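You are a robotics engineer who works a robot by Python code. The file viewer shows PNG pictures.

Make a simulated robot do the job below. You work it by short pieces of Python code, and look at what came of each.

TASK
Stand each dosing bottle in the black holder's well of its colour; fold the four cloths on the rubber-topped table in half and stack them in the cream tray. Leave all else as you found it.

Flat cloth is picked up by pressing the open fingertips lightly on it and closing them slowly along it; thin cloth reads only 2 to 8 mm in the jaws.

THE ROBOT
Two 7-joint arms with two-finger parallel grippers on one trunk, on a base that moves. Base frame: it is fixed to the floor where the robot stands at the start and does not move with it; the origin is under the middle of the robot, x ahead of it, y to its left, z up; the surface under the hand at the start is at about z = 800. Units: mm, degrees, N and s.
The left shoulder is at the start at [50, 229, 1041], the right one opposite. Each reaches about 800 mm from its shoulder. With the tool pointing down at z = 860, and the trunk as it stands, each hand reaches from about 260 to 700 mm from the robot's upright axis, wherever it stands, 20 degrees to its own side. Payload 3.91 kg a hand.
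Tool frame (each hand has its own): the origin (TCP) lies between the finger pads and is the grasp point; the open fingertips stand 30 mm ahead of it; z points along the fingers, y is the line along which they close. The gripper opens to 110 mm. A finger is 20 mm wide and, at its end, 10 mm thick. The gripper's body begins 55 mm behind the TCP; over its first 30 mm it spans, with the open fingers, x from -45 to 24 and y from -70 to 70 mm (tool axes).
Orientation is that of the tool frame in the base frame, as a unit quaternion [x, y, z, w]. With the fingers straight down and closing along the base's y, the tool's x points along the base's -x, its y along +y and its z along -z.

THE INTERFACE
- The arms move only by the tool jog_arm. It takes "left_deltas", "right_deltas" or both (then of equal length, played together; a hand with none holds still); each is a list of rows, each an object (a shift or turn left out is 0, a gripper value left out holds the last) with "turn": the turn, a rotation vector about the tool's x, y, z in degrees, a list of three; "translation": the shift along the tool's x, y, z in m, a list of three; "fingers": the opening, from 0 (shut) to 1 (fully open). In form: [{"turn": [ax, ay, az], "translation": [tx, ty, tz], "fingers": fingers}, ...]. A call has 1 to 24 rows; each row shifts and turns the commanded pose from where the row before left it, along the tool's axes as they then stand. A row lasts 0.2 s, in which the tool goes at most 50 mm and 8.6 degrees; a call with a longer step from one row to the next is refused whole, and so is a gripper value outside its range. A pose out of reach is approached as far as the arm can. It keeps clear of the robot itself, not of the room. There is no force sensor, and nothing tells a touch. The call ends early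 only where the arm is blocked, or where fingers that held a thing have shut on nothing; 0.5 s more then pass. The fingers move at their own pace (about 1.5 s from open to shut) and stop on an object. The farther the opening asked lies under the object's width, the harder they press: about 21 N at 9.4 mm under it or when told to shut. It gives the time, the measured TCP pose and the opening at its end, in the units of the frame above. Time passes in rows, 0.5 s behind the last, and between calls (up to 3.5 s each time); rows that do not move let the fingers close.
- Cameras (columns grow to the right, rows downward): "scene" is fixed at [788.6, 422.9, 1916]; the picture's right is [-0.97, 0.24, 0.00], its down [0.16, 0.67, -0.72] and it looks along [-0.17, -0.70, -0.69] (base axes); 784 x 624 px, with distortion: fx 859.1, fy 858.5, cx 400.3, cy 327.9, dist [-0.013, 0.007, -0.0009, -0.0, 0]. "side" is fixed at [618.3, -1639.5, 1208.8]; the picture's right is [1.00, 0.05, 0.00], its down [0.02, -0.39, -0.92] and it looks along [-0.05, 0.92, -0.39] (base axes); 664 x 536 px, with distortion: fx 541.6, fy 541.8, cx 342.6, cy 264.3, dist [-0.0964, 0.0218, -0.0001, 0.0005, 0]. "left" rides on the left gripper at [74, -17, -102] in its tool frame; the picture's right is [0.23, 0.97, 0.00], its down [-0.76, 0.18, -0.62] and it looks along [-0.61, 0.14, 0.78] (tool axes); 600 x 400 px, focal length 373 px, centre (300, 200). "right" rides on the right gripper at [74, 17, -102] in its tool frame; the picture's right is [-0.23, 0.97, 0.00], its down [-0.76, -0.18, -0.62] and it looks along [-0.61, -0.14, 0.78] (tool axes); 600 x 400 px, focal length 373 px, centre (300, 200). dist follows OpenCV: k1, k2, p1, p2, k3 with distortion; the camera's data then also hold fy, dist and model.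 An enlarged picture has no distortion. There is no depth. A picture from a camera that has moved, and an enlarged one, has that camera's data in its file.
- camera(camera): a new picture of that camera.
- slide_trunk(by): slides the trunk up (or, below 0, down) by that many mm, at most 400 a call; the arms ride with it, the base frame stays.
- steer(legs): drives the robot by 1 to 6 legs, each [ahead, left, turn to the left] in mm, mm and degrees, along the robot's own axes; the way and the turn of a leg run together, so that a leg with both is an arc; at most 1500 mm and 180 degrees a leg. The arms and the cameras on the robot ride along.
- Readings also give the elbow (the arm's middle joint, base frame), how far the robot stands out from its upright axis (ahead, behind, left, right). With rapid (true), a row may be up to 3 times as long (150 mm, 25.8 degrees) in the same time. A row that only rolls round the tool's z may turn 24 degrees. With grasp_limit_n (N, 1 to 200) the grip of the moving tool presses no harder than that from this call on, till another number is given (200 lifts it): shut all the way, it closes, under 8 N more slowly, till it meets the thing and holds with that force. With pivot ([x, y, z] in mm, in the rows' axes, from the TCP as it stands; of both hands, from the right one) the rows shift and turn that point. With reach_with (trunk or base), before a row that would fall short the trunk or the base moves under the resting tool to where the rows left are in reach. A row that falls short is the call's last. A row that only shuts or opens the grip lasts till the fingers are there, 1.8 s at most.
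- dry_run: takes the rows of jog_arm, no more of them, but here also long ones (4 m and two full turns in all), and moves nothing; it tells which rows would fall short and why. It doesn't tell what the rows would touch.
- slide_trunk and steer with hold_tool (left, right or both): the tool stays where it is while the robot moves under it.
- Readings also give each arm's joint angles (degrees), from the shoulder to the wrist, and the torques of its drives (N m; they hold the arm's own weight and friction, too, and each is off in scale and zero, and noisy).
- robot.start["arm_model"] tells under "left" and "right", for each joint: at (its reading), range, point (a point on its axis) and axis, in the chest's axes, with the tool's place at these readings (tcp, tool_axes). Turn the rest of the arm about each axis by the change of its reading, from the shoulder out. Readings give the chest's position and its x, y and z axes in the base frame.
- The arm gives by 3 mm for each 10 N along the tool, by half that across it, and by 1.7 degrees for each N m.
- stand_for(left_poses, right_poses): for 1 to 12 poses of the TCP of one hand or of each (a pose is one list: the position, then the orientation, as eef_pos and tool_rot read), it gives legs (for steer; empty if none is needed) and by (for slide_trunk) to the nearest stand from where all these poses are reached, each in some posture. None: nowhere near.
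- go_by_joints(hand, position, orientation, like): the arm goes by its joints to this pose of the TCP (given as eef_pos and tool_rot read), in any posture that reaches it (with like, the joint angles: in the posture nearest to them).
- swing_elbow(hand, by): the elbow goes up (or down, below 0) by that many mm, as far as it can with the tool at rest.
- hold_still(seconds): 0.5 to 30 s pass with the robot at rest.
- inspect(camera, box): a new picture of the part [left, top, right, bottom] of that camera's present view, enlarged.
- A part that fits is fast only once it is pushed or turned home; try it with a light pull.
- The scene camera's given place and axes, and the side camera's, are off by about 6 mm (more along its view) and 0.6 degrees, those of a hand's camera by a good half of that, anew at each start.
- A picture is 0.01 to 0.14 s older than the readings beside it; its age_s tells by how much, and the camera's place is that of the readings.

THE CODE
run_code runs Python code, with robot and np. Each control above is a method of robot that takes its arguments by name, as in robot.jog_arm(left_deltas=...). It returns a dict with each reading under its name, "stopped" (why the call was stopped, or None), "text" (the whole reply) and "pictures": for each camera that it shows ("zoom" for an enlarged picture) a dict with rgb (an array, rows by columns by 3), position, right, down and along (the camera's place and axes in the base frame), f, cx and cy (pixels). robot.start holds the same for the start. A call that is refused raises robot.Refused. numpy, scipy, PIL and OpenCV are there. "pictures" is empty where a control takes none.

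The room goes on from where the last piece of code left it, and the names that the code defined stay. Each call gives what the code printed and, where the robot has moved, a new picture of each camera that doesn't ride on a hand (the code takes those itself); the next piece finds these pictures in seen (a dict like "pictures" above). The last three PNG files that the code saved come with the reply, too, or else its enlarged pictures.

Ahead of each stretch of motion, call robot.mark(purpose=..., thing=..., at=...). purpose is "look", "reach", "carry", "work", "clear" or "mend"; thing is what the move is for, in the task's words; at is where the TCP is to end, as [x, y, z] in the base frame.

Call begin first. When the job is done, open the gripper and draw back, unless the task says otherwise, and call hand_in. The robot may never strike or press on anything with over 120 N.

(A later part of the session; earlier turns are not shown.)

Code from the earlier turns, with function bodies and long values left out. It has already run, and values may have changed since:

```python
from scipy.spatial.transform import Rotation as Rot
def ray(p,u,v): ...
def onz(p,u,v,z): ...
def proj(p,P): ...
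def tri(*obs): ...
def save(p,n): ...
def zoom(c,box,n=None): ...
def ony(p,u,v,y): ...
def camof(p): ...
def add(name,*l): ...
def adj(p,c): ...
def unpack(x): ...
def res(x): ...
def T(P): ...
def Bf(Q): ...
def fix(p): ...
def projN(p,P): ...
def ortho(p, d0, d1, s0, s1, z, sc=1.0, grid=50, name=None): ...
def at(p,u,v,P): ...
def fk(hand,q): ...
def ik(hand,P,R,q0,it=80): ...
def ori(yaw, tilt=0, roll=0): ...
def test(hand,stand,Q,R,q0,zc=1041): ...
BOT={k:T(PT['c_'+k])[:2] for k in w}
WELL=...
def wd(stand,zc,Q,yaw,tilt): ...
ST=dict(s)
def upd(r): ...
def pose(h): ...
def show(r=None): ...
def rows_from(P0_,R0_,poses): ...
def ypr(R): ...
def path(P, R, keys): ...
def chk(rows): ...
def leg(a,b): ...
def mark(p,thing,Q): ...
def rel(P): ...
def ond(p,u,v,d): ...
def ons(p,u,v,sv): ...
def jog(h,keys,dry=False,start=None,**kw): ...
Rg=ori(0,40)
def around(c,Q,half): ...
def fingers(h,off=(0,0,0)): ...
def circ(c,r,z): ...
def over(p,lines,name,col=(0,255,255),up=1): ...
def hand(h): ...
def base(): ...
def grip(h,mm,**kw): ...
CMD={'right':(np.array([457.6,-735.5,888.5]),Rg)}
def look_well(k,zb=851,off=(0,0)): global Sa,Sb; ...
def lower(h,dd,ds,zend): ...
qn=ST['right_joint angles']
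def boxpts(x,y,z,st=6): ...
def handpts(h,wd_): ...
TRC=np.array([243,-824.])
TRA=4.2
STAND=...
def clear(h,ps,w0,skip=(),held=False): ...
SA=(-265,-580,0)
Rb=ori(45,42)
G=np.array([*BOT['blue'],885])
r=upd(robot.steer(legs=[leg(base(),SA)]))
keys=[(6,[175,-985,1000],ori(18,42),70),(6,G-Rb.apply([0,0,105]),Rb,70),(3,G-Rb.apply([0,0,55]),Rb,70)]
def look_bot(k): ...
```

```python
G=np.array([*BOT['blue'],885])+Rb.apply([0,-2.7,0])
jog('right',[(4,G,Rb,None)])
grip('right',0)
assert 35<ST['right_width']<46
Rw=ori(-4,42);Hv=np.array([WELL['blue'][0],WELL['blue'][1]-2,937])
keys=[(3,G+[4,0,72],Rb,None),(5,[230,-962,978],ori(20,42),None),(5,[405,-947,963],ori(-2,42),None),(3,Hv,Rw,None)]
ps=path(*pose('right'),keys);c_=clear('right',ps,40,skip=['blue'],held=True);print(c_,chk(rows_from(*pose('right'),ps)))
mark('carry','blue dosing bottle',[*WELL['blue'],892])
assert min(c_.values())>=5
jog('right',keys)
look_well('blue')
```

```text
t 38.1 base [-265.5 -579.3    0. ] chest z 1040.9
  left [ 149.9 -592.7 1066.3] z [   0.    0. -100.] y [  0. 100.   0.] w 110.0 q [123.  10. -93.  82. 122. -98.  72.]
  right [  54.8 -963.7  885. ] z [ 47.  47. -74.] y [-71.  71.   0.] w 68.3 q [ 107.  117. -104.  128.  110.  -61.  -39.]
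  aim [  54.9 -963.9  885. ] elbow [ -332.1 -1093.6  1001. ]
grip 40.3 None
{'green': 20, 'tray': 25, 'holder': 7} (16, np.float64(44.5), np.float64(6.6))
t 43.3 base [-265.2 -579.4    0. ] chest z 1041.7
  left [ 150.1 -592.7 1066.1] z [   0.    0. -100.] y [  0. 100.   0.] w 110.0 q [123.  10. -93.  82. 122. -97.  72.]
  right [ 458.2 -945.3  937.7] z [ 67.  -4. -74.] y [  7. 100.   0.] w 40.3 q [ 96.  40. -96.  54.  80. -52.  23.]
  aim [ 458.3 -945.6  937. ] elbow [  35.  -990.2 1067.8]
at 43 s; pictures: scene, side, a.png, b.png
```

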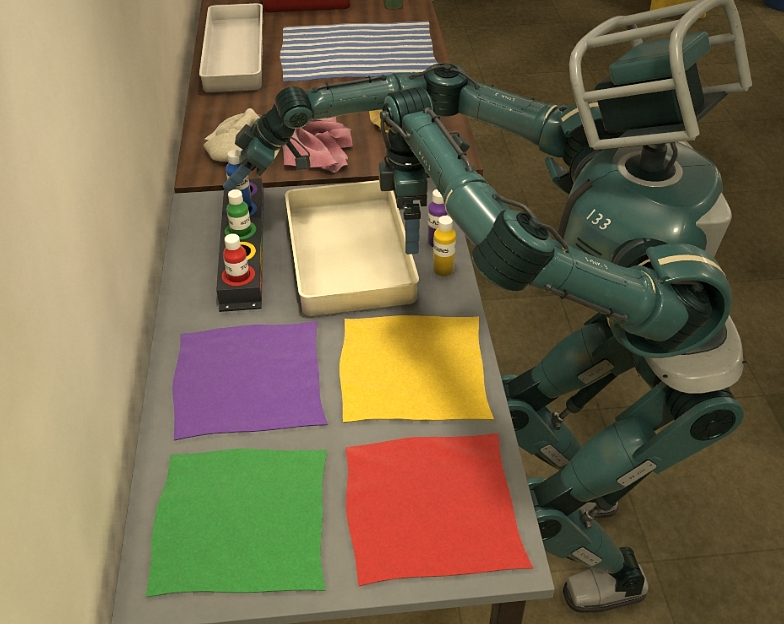

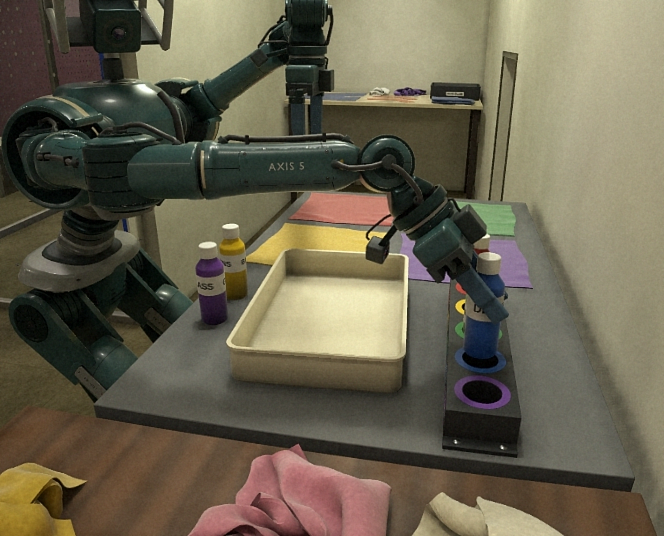

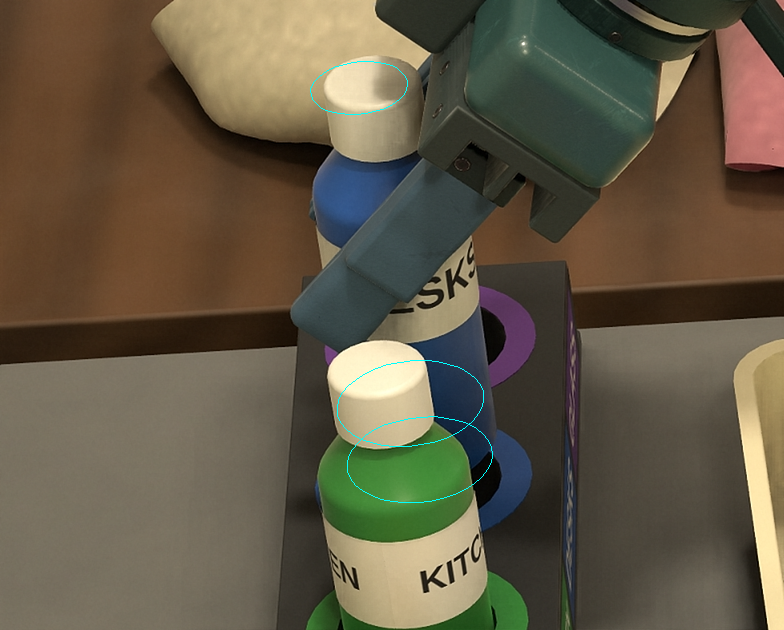

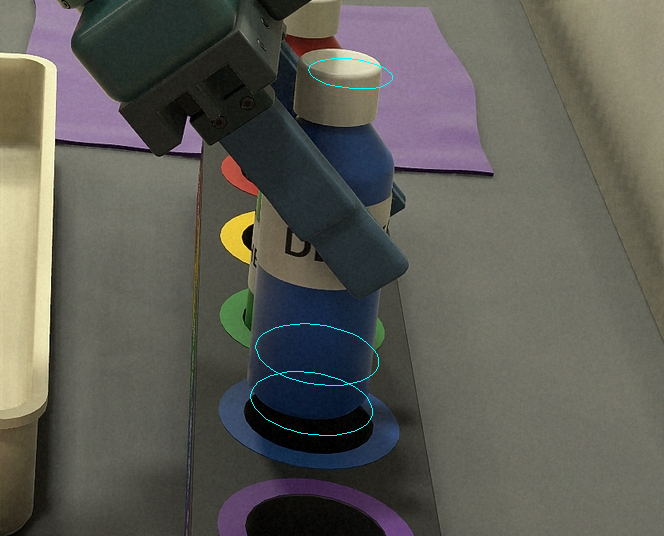

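```python
def lower(h,dd,ds,zend,dtilt=0):
    P,R=pose(h);c=P+[dd,ds,0];z0=P[2];n=z0-zend;R2=R*Rot.from_euler('y',-dtilt,degrees=True)
    print('tilt',ypr(R),ypr(R2))
    ps=[(np.r_[c[:2],z0-a],R2,None) for a in (2,7,13,23,n-12,n-4,n)]
    r=upd(robot.jog_arm(**{h+'_deltas':rows_from(P,R,ps)}));show(r);print('aim',ps[-1][0],'torques',ST[h+'_joint torques'])
    CMD[h]=(ps[-1][0],R2)
print(ST['right_joint torques'])
lower('right',2.7,-0.8,888,-1.0)
look_well('blue',806)
```

```text
[17.92, -0.42, 5.38, -0.79, -0.25, 0.95, -0.04]
tilt (np.float64(-3.955884300785812), np.float64(42.313775770837026)) (np.float64(-3.955884300785813), np.float64(41.31377472505842))
t 44.9 base [-265.7 -579.4    0. ] chest z 1041.8
  left [ 149.7 -592.6 1066.3] z [   0.    0. -100.] y [  0. 100.   0.] w 110.0 q [123.  10. -93.  82. 122. -97.  72.]
  right [ 460.8 -945.9  890.3] z [ 66.  -4. -75.] y [  7. 100.   1.] w 40.3 q [ 91.  39. -95.  52.  78. -48.  23.]
aim [ 460.9 -946.1  888. ] torques [15.42, 0.16, 4.39, -0.17, -0.03, 0.45, -0.11]
at 45 s; pictures: scene, side, a.png, b.png
```

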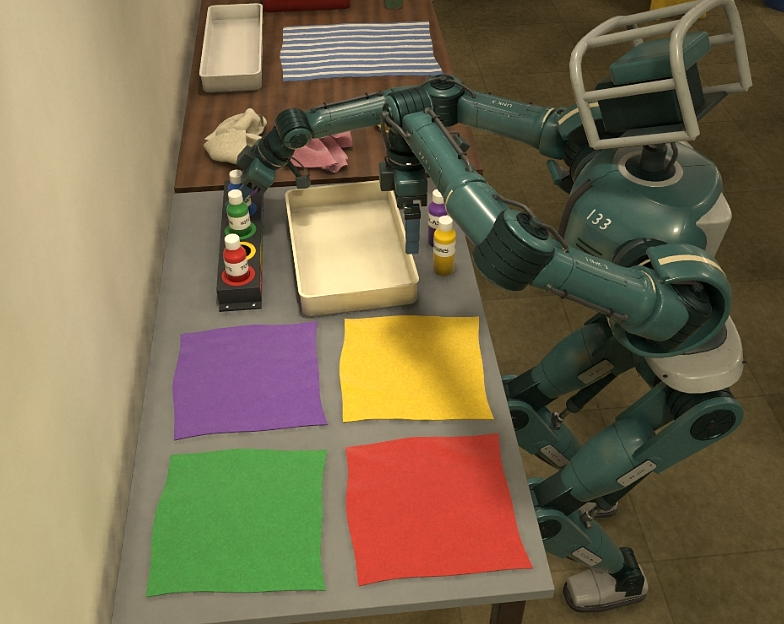

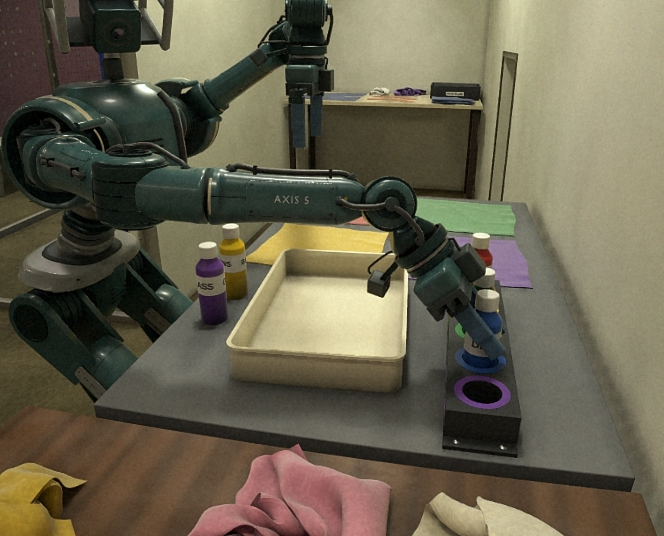

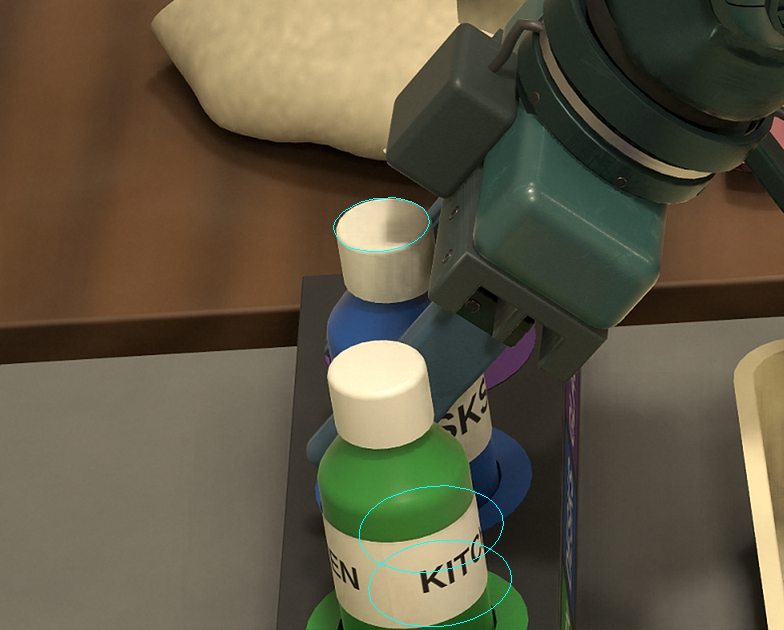

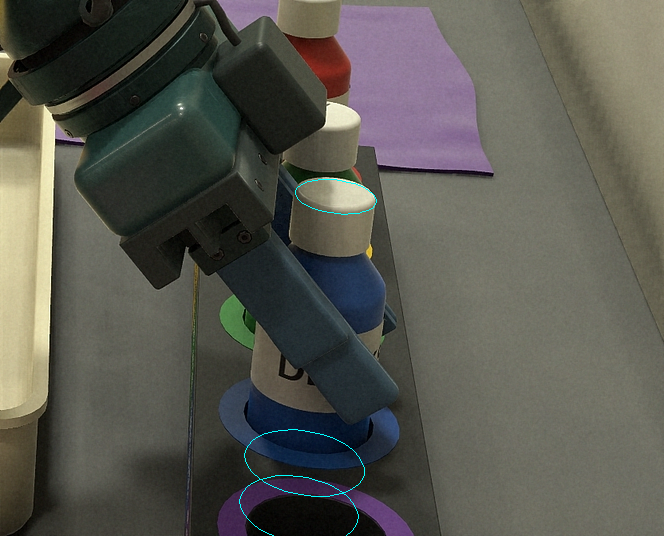

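```python
STAND['blue']=(*WELL['blue'],932.5)
Rb=ori(75,42);G=np.array([*BOT['purple'],885])
P,R=CMD['right']
keys=[(4,P-R.apply([0,0,85]),R,53),(6,[190,-945,985],ori(32,42),68),(6,G-Rb.apply([0,0,105]),Rb,68),(3,G-Rb.apply([0,0,55]),Rb,68)]
ps=path(P,R,keys+[(3,G,Rb,68)]);c_=clear('right',ps,53);print(c_,chk(rows_from(P,R,ps)))
t_=robot.dry_run(right_deltas=rows_from(P,R,ps))['text'];print(t_)
assert min(c_.values())>=2 and 'every row' in t_
mark('clear','blue dosing bottle',keys[0][1])
grip('right',53)
mark('reach','purple dosing bottle',G)
jog('right',keys,start=CMD['right'])
look_bot('purple')
```

```text
{'green': 6, 'blue': 3, 'purple': 13, 'yellow': 38, 'tray': 24, 'holder': 23} (22, np.float64(42.1), np.float64(9.4))
every row is in reach
grip 53.5 None
Traceback (most recent call last):
  File "code29", line 12, in <module>
    jog('right',keys,start=CMD['right'])
    ~~~^^^^^^^^^^^^^^^^^^^^^^^^^^^^^^^^^
  File "code17", line 8, in jog
    r=upd(robot.jog_arm(**{h+'_deltas':rows},**kw));show(r);print('  aim',ps[-1][0],'elbow',T(ST[h+'_elbow']));return r
          ~~~~~~~~~~~~~^^^^^^^^^^^^^^^^^^^^^^^^^^^
Refused: row 12 steps farther than a row can; nothing moved
at 46 s; pictures: scene, side
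```

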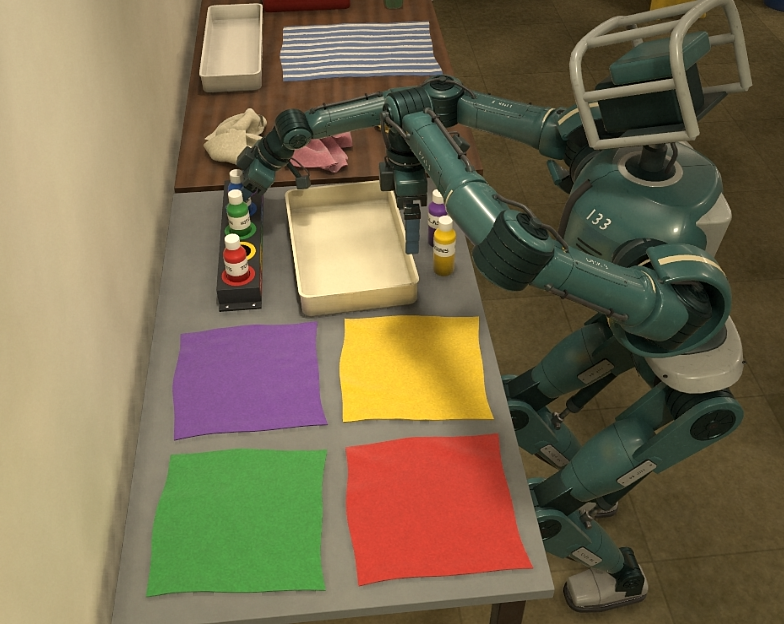

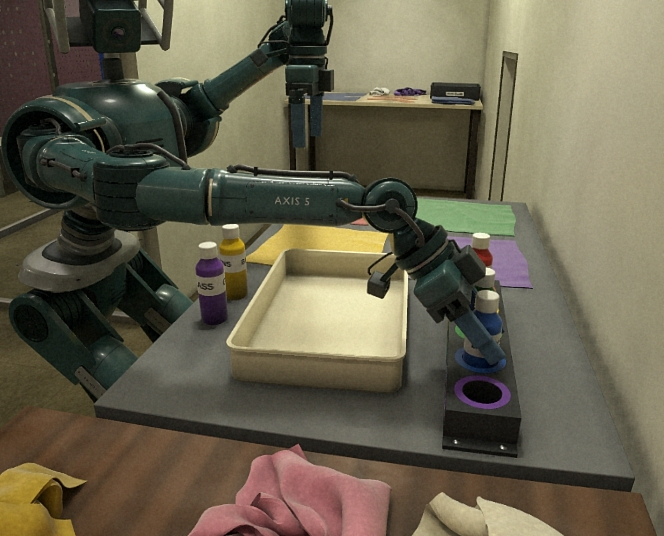

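```python
keys=[(4,P-R.apply([0,0,85]),R,53),(7,[180,-945,985],ori(36,42),68),(7,G-Rb.apply([0,0,105]),Rb,68),(3,G-Rb.apply([0,0,55]),Rb,68)]
print(chk(rows_from(P,R,path(P,R,keys))),clear('right',path(P,R,keys),53))
jog('right',keys,start=CMD['right'])
look_bot('purple')
```

```text
(21, np.float64(37.6), np.float64(7.6)) {'green': 6, 'blue': 3, 'purple': 16, 'tray': 50, 'holder': 23}
t 50.1 base [-265.5 -579.3    0. ] chest z 1041.6
  left [ 149.9 -592.7 1066.2] z [   0.    0. -100.] y [  0. 100.   0.] w 110.0 q [123.  10. -93.  82. 122. -97.  72.]
  right [  50.6 -878.4  927.2] z [ 17.  64. -75.] y [-97.  26.   1.] w 68.3 q [104. 102. -96. 128. 124. -70. -52.]
  aim [  50.1 -878.9  925.9] elbow [ -255.9 -1115.8  1029.8]
at 50 s; pictures: scene, side, b.png, c.png
```

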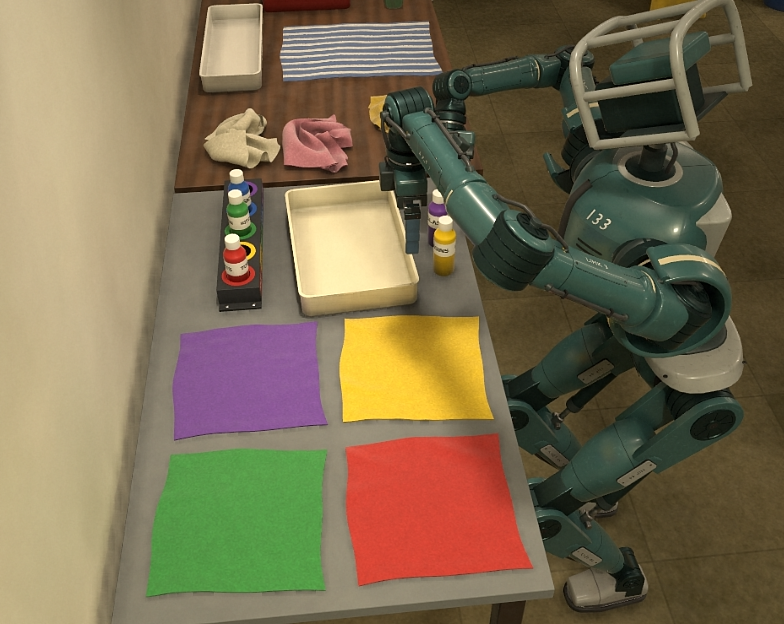

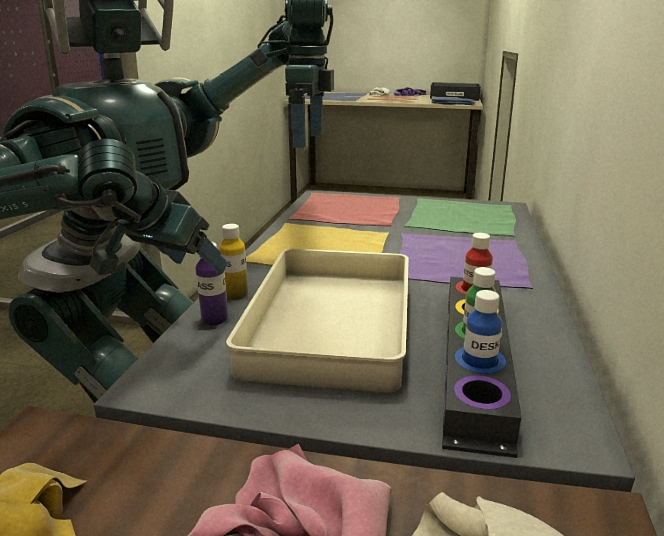

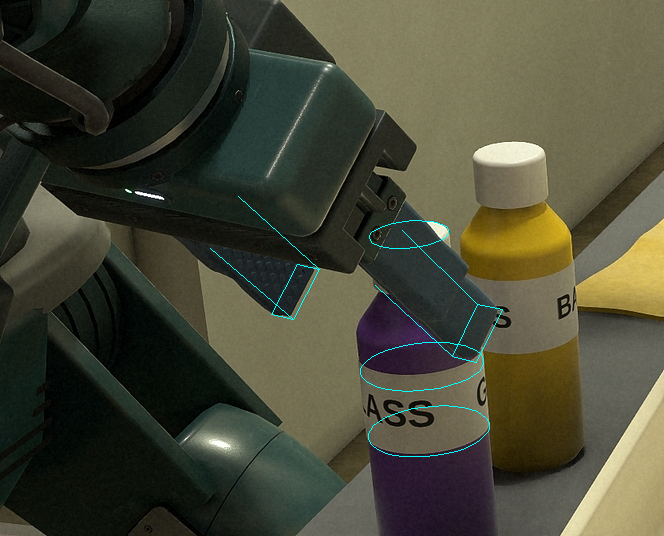

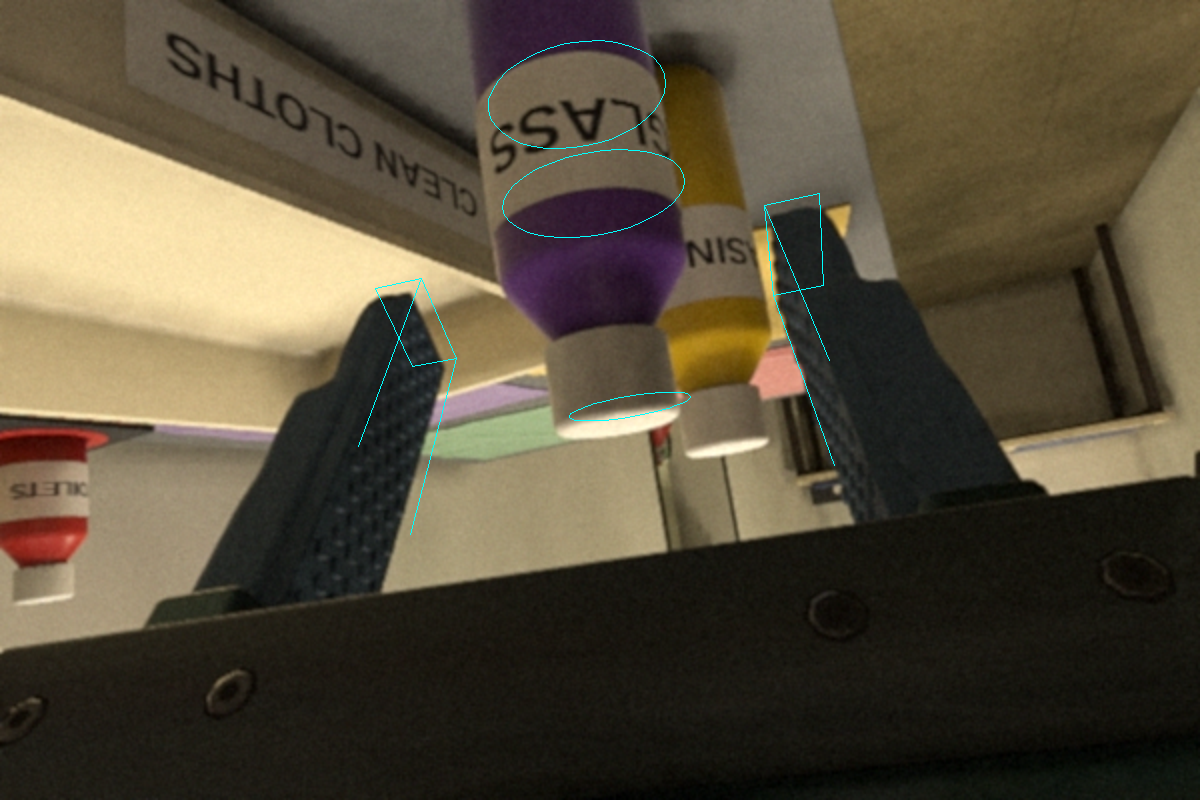

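```python
G=np.array([*BOT['purple'],885])+Rb.apply([0,-1,0])
Rw=ori(-8,41.3);Hv=np.array([WELL['purple'][0]+2,WELL['purple'][1]-2.8,935])
keys=[(3,G+[3,-3,72],Rb,None),(7,[215,-950,978],ori(32,42),None),(7,[405,-1008,963],ori(-5,41.5),None),(3,Hv,Rw,None)]
ps=path(G,Rb,keys);c_=clear('right',ps,40,skip=['purple'],held=True);k_=chk(rows_from(G,Rb,ps));print(c_,k_)
assert min(c_.values())>=4 and k_[1]<50 and k_[2]<8.5
jog('right',[(4,G,Rb,None)])
grip('right',0)
assert 35<ST['right_width']<46
mark('carry','purple dosing bottle',[*WELL['purple'],892])
jog('right',keys)
look_well('purple')
```

```text
{'blue': 20, 'yellow': 37, 'tray': 24, 'holder': 5} (20, np.float64(34.1), np.float64(8.2))
t 51.4 base [-265.5 -579.3    0. ] chest z 1041.6
  left [ 149.9 -592.7 1066.2] z [   0.    0. -100.] y [  0. 100.   0.] w 110.0 q [123.  10. -93.  82. 122. -97.  72.]
  right [  60.  -843.2  885.3] z [ 18.  65. -74.] y [-97.  26.  -1.] w 68.3 q [  98.   97. -101.  131.  118.  -58.  -50.]
  aim [  60.6 -843.6  885. ] elbow [ -233.4 -1118.6  1035. ]
grip 40.6 None
t 57.6 base [-265.4 -579.4    0. ] chest z 1041.5
  left [ 149.9 -592.8 1066.2] z [   0.    0. -100.] y [  0. 100.   0.] w 110.0 q [123.  10. -93.  82. 122. -97.  72.]
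  right [  461.7 -1014.2   934.3] z [ 65.  -9. -75.] y [13. 99. -0.] w 40.6 q [ 96.  39. -97.  41.  87. -51.  12.]
  aim [  460.4 -1016.2   935. ] elbow [  37.5 -987.1 1067.2]
at 58 s; pictures: scene, side, a.png, b.png
```

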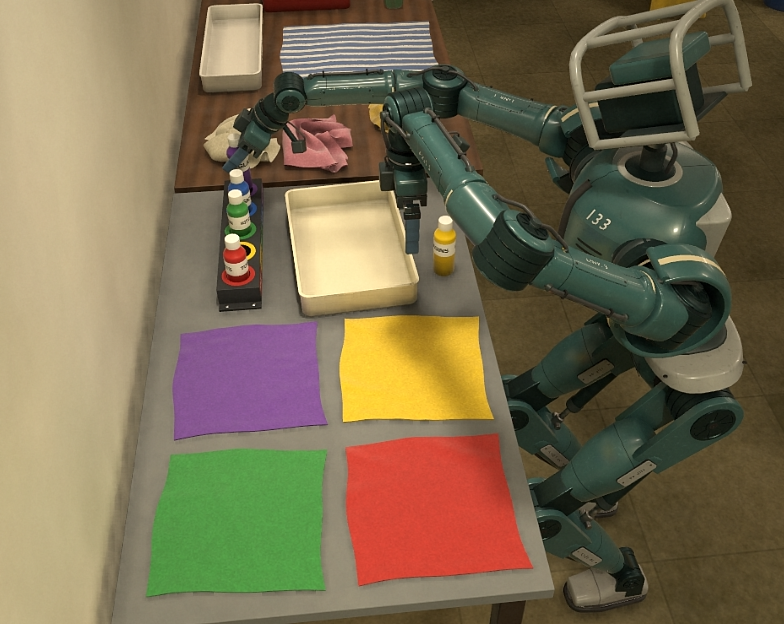

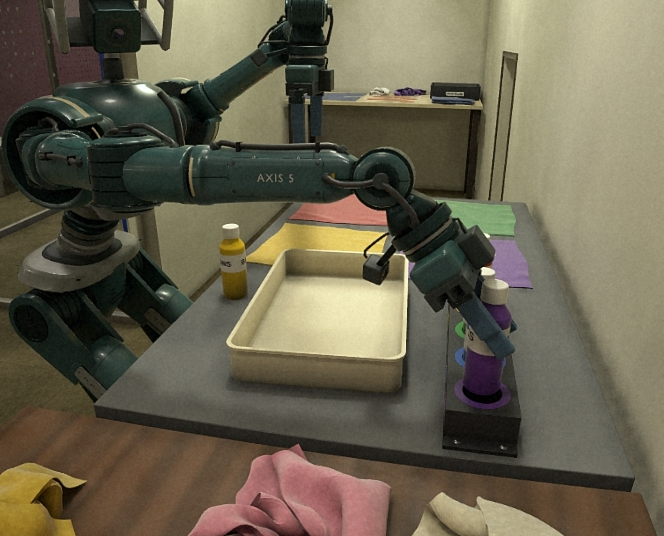

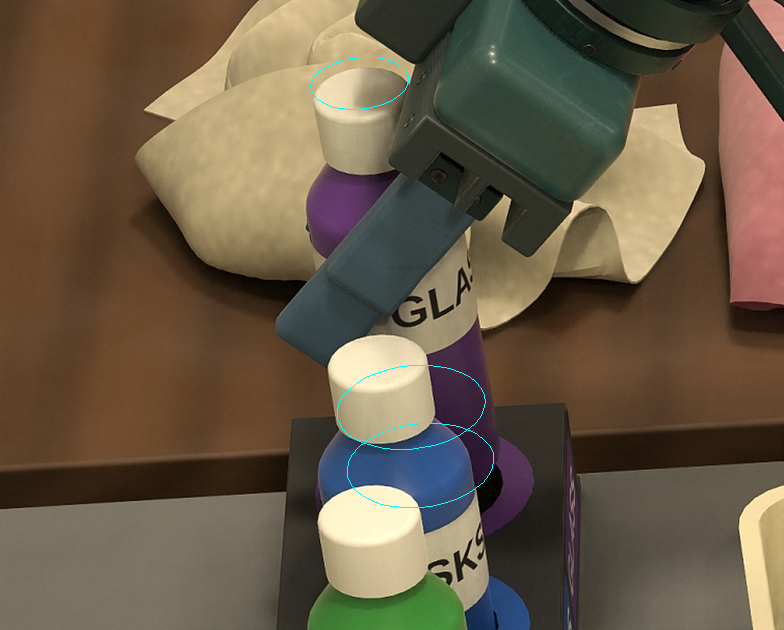

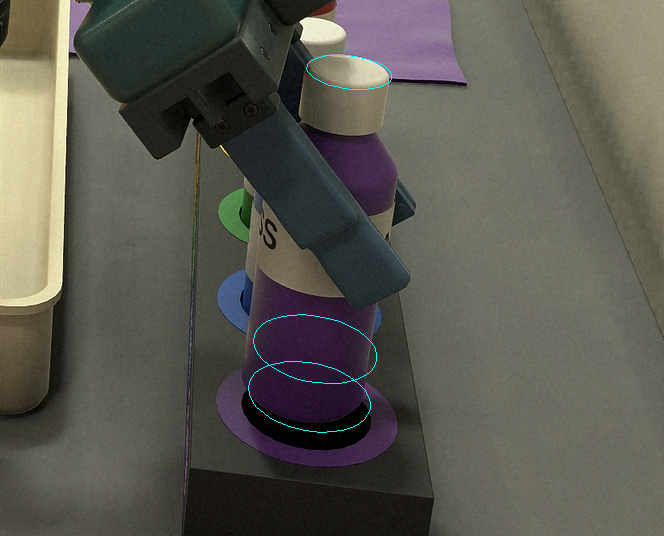

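```python
def lower(h,dd,ds,zend,dtilt=0):
    P,R=pose(h);c=P+[dd,ds,0];z0=P[2];n=z0-zend;R2=R*Rot.from_euler('y',-dtilt,degrees=True)
    ps=[(np.r_[c[:2],z0-a],R2,None) for a in (1,4,10,21,n-12,n-4,n)]
    r=upd(robot.jog_arm(**{h+'_deltas':rows_from(P,R,ps)}));show(r);print('aim',ps[-1][0],'torques',ST[h+'_joint torques'])
    CMD[h]=(ps[-1][0],R2)
print(ST['right_joint torques'])
lower('right',0.9,-2.8,889,0.6)
look_well('purple',806)
```

```text
[18.63, -0.48, 3.99, -0.59, -0.15, 0.96, -0.07]
t 59.2 base [-265.7 -579.1    0. ] chest z 1041.5
  left [ 149.7 -592.4 1066.4] z [   0.    0. -100.] y [  0. 100.   0.] w 110.0 q [123.  10. -93.  82. 122. -97.  72.]
  right [  462.5 -1017.1   890.7] z [ 66.  -9. -75.] y [14. 99.  1.] w 40.6 q [ 91.  39. -96.  41.  86. -46.  13.]
aim [  462.6 -1017.    889. ] torques [15.79, 1.76, 3.38, -1.34, -0.5, 0.57, -0.15]
at 59 s; pictures: scene, side, a.png, b.png
```

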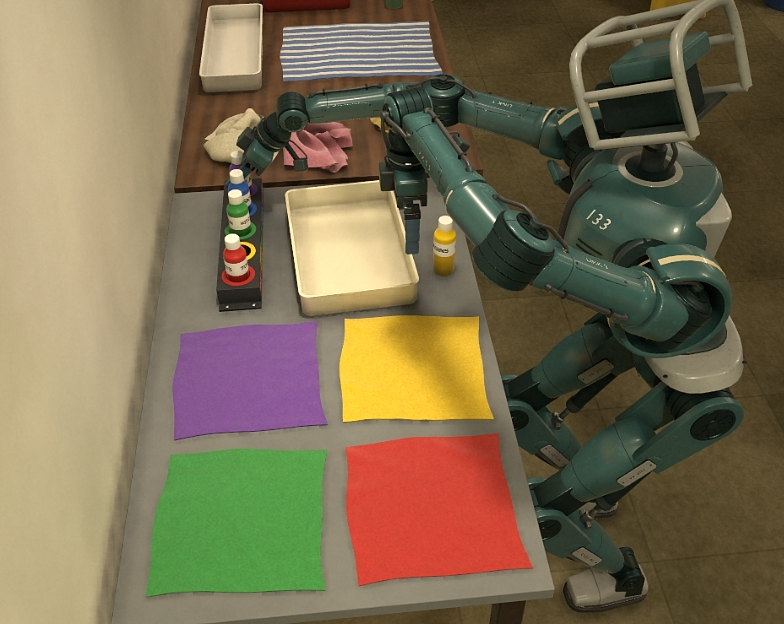

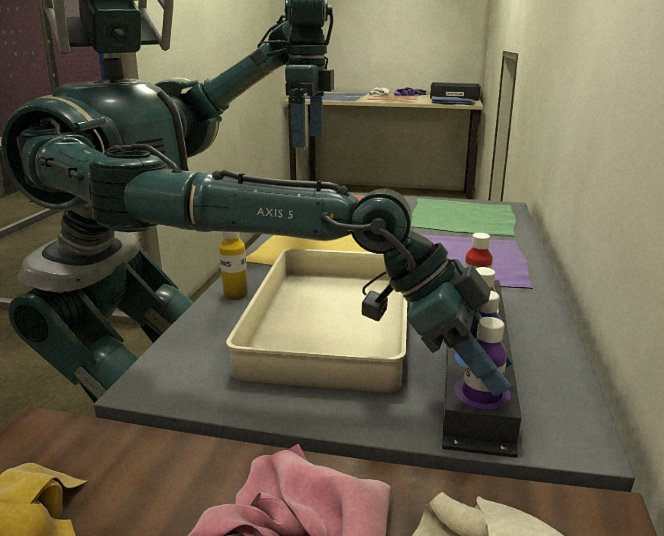

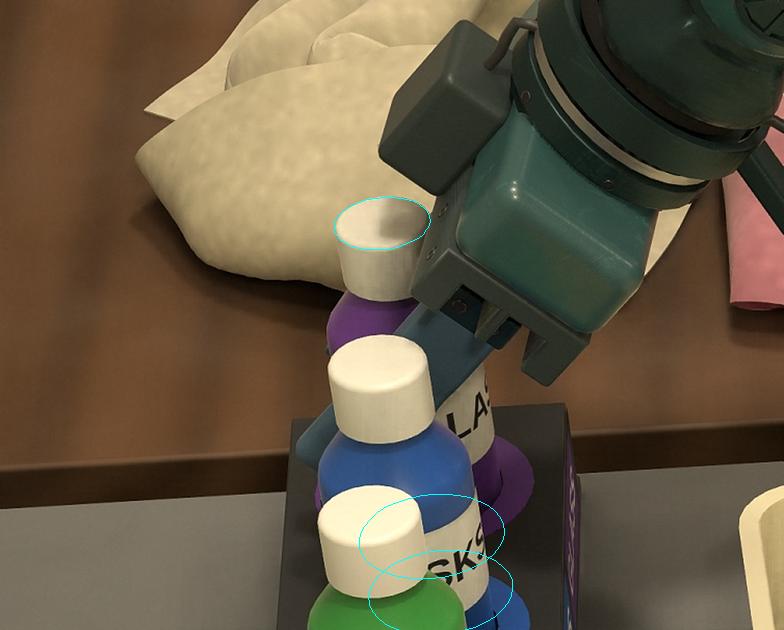

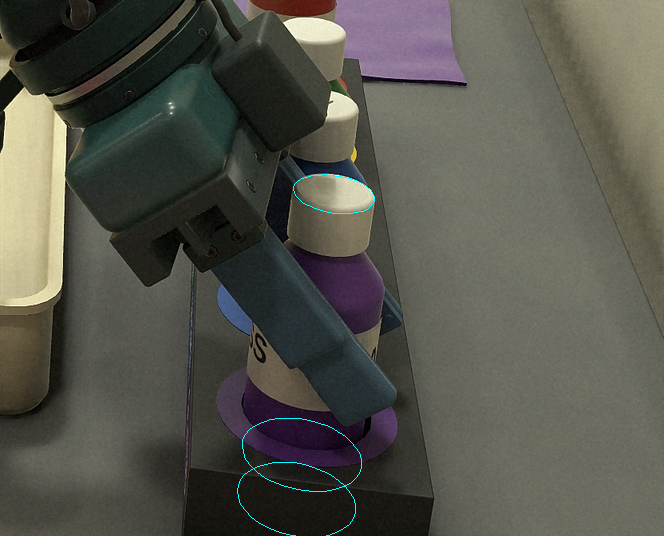

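```python
STAND['purple']=(*WELL['purple'],932.5)
Rb=ori(82,42);G=np.array([*BOT['yellow'],885])
P,R=CMD['right']
keys=[(4,P-R.apply([0,0,85]),R,53),(8,[190,-915,985],ori(37,42),66),(8,G-Rb.apply([0,0,105]),Rb,66),(3,G-Rb.apply([0,0,55]),Rb,66)]
ps=path(P,R,keys);c_=clear('right',ps,53,skip=['purple']);k_=chk(rows_from(P,R,ps));print(c_,k_)
t_=robot.dry_run(right_deltas=rows_from(P,R,ps+[(G,Rb,66)]))['text'];print(t_)
assert min(c_.values())>=2 and 'every row' in t_ and k_[1]<50 and k_[2]<8.5
mark('clear','purple dosing bottle',keys[0][1])
grip('right',53)
mark('reach','yellow dosing bottle',G)
jog('right',keys,start=CMD['right'])
look_bot('yellow')
```

```text
{'blue': 7, 'yellow': 16, 'tray': 41, 'holder': 25} (23, np.float64(34.2), np.float64(7.5))
every row is in reach
grip 52.4 None
t 65.1 base [-265.2 -579.4    0. ] chest z 1040.7
  left [ 149.9 -592.7 1066.1] z [   0.    0. -100.] y [  0. 100.   0.] w 110.0 q [123.  10. -93.  82. 122. -98.  72.]
  right [  54.3 -791.3  925.6] z [ 10.  66. -74.] y [-99.  14.  -0.] w 65.5 q [ 99.  88. -93. 134. 121. -61. -42.]
  aim [  54.5 -791.1  925.9] elbow [ -187.1 -1118.   1043.9]
at 65 s; pictures: scene, side, b.png, c.png
```

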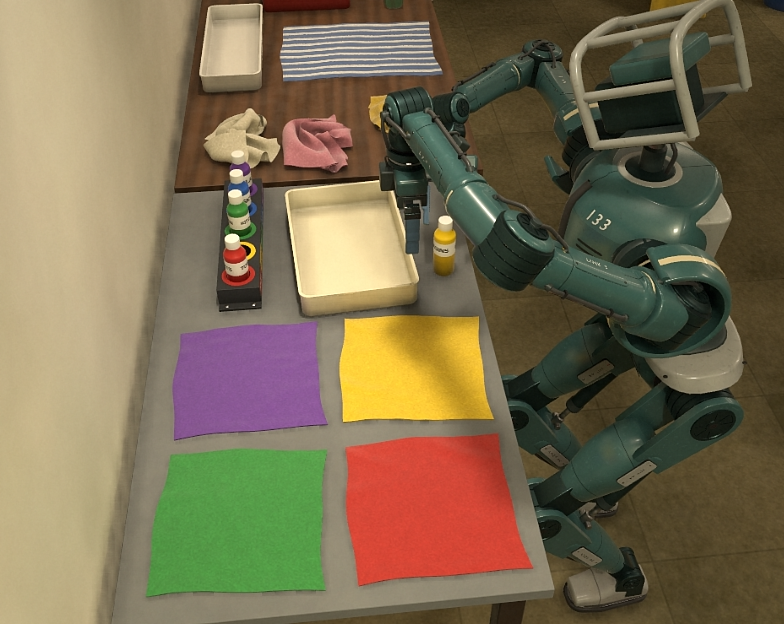

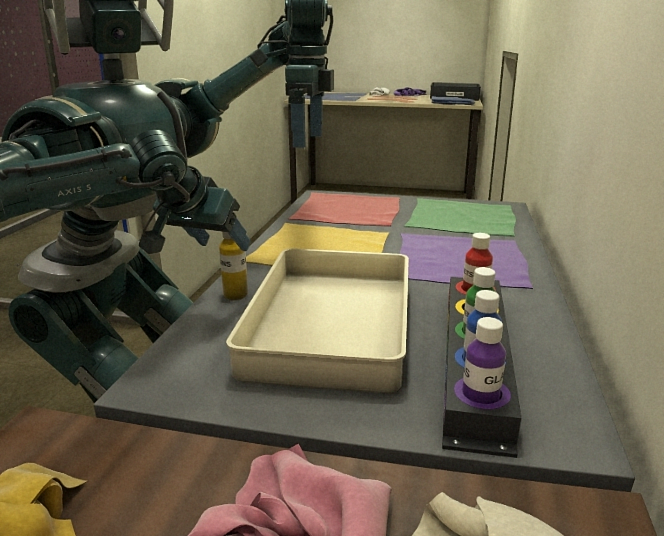

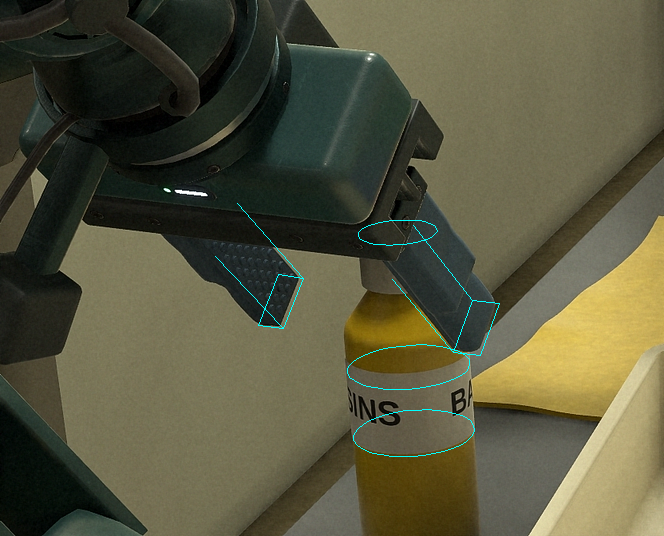

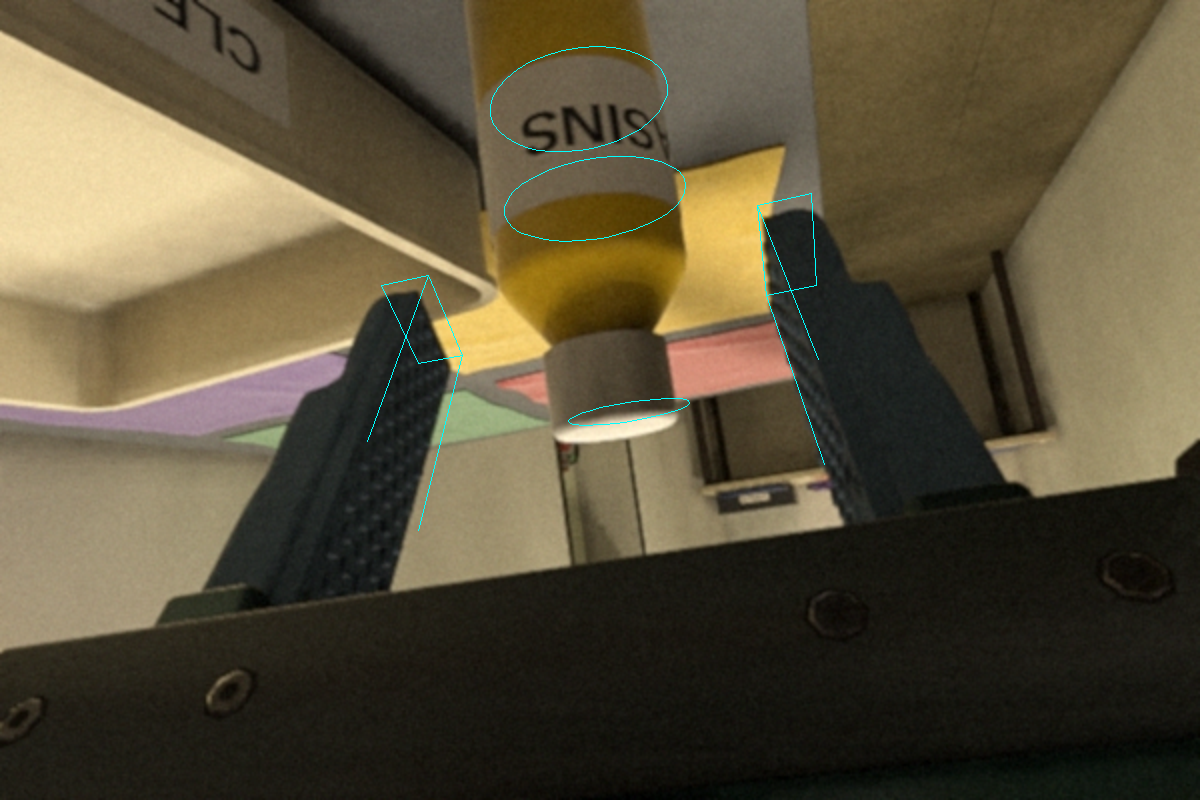

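```python
G=np.array([*BOT['yellow'],885])+Rb.apply([0,-1.2,0])
Rw=ori(0,41.5);Hv=np.array([WELL['yellow'][0]+2,WELL['yellow'][1]-2,935])
keys=[(3,G+[2,-6,72],Rb,None),(7,[210,-800,978],ori(40,42),None),(7,[400,-806,963],ori(3,41.5),None),(3,Hv,Rw,None)]
ps=path(G,Rb,keys);c_=clear('right',ps,40,skip=['yellow'],held=True);k_=chk(rows_from(G,Rb,ps));print(c_,k_)
assert min(c_.values())>=4 and k_[1]<50 and k_[2]<8.4
jog('right',[(4,G,Rb,None)])
grip('right',0)
assert 35<ST['right_width']<46
mark('carry','yellow dosing bottle',[*WELL['yellow'],892])
jog('right',keys)
look_well('yellow')
```

```text
{'red': 20, 'green': 17, 'tray': 24, 'holder': 5} (20, np.float64(33.4), np.float64(8.0))
t 66.3 base [-265.2 -579.4    0. ] chest z 1040.7
  left [ 149.9 -592.7 1066.2] z [   0.    0. -100.] y [  0. 100.   0.] w 110.0 q [123.  10. -93.  81. 122. -98.  72.]
  right [  60.5 -754.6  884.7] z [  9.  66. -74.] y [-99.  14.   0.] w 65.5 q [ 93.  81. -97. 135. 112. -51. -37.]
  aim [  60.9 -754.9  885. ] elbow [ -147.5 -1111.5  1041.9]
grip 40.3 None
t 72.4 base [-265.2 -579.4    0. ] chest z 1040.7
  left [ 149.9 -592.7 1066.1] z [   0.    0. -100.] y [  0. 100.   0.] w 110.0 q [123.  10. -93.  81. 122. -98.  72.]
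  right [ 460.5 -805.2  935.3] z [ 66.   0. -75.] y [  0. 100.   0.] w 40.3 q [ 98.  28. -98.  59.  74. -55.  38.]
  aim [ 460.2 -805.9  935. ] elbow [  64.8 -937.9 1076. ]
at 72 s; pictures: scene, side, a.png, b.png
```

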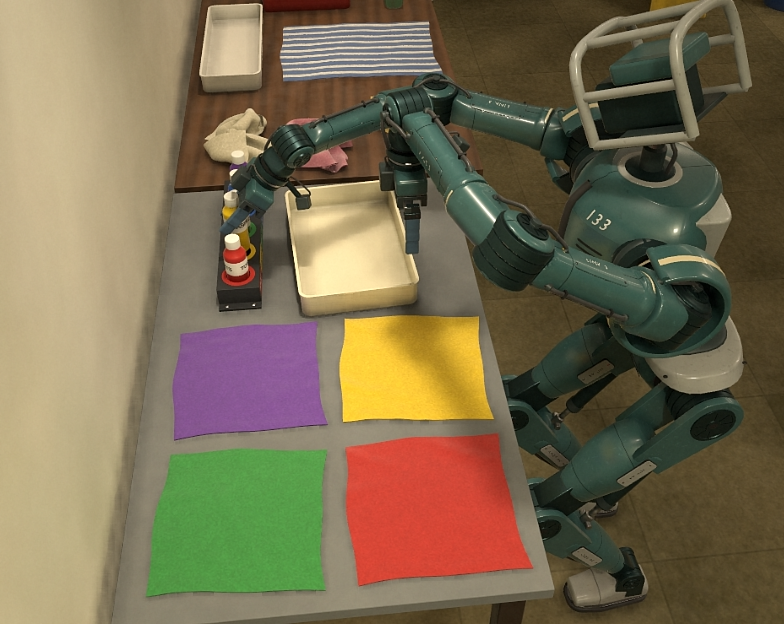

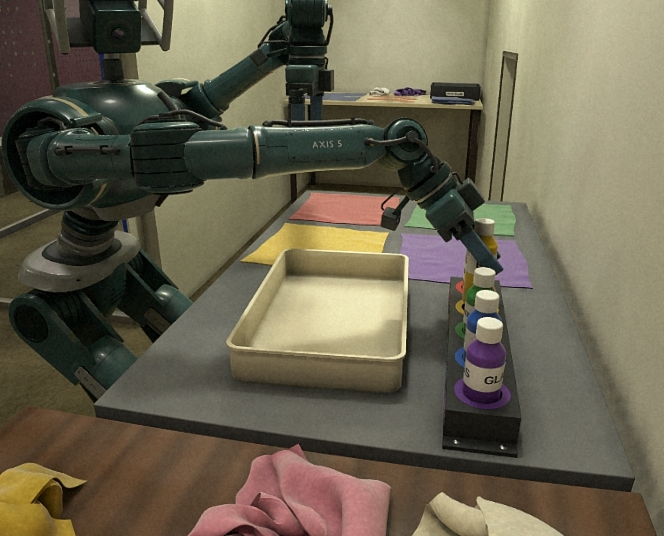

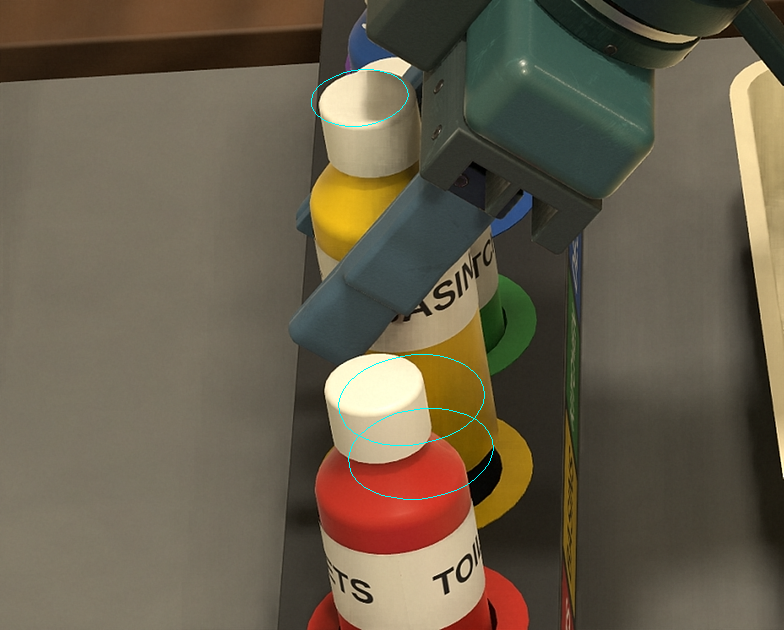

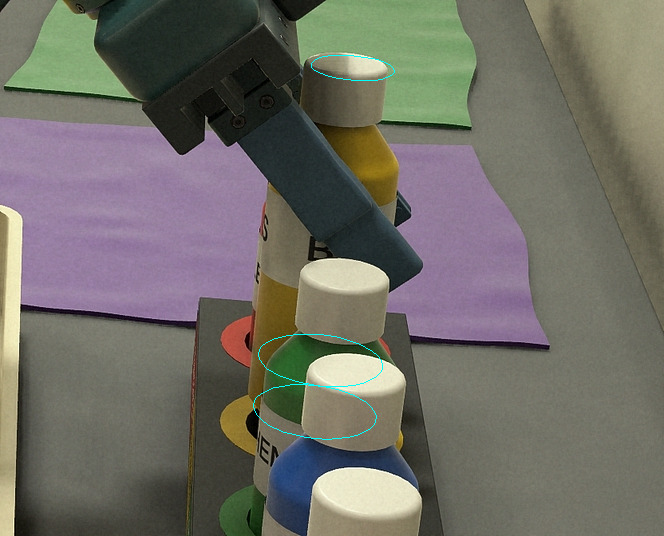

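```python
print(ST['right_joint torques'])
lower('right',1.9,-0.2,888.3)
look_well('yellow',806)
```

```text
[18.03, 0.08, 5.91, -1.59, -0.41, 0.85, -0.13]
t 74.1 base [-265.6 -579.4    0. ] chest z 1040.8
  left [ 149.6 -592.6 1066.4] z [   0.    0. -100.] y [  0. 100.   0.] w 110.0 q [123.  10. -93.  82. 122. -98.  72.]
  right [ 462.8 -806.2  890.1] z [ 66.   0. -75.] y [  0. 100.   0.] w 40.3 q [ 93.  28. -98.  58.  71. -51.  40.]
aim [ 462.4 -805.4  888.3] torques [15.38, -0.08, 4.51, -0.42, -0.14, 0.43, -0.06]
at 74 s; pictures: scene, side, a.png, b.png
```

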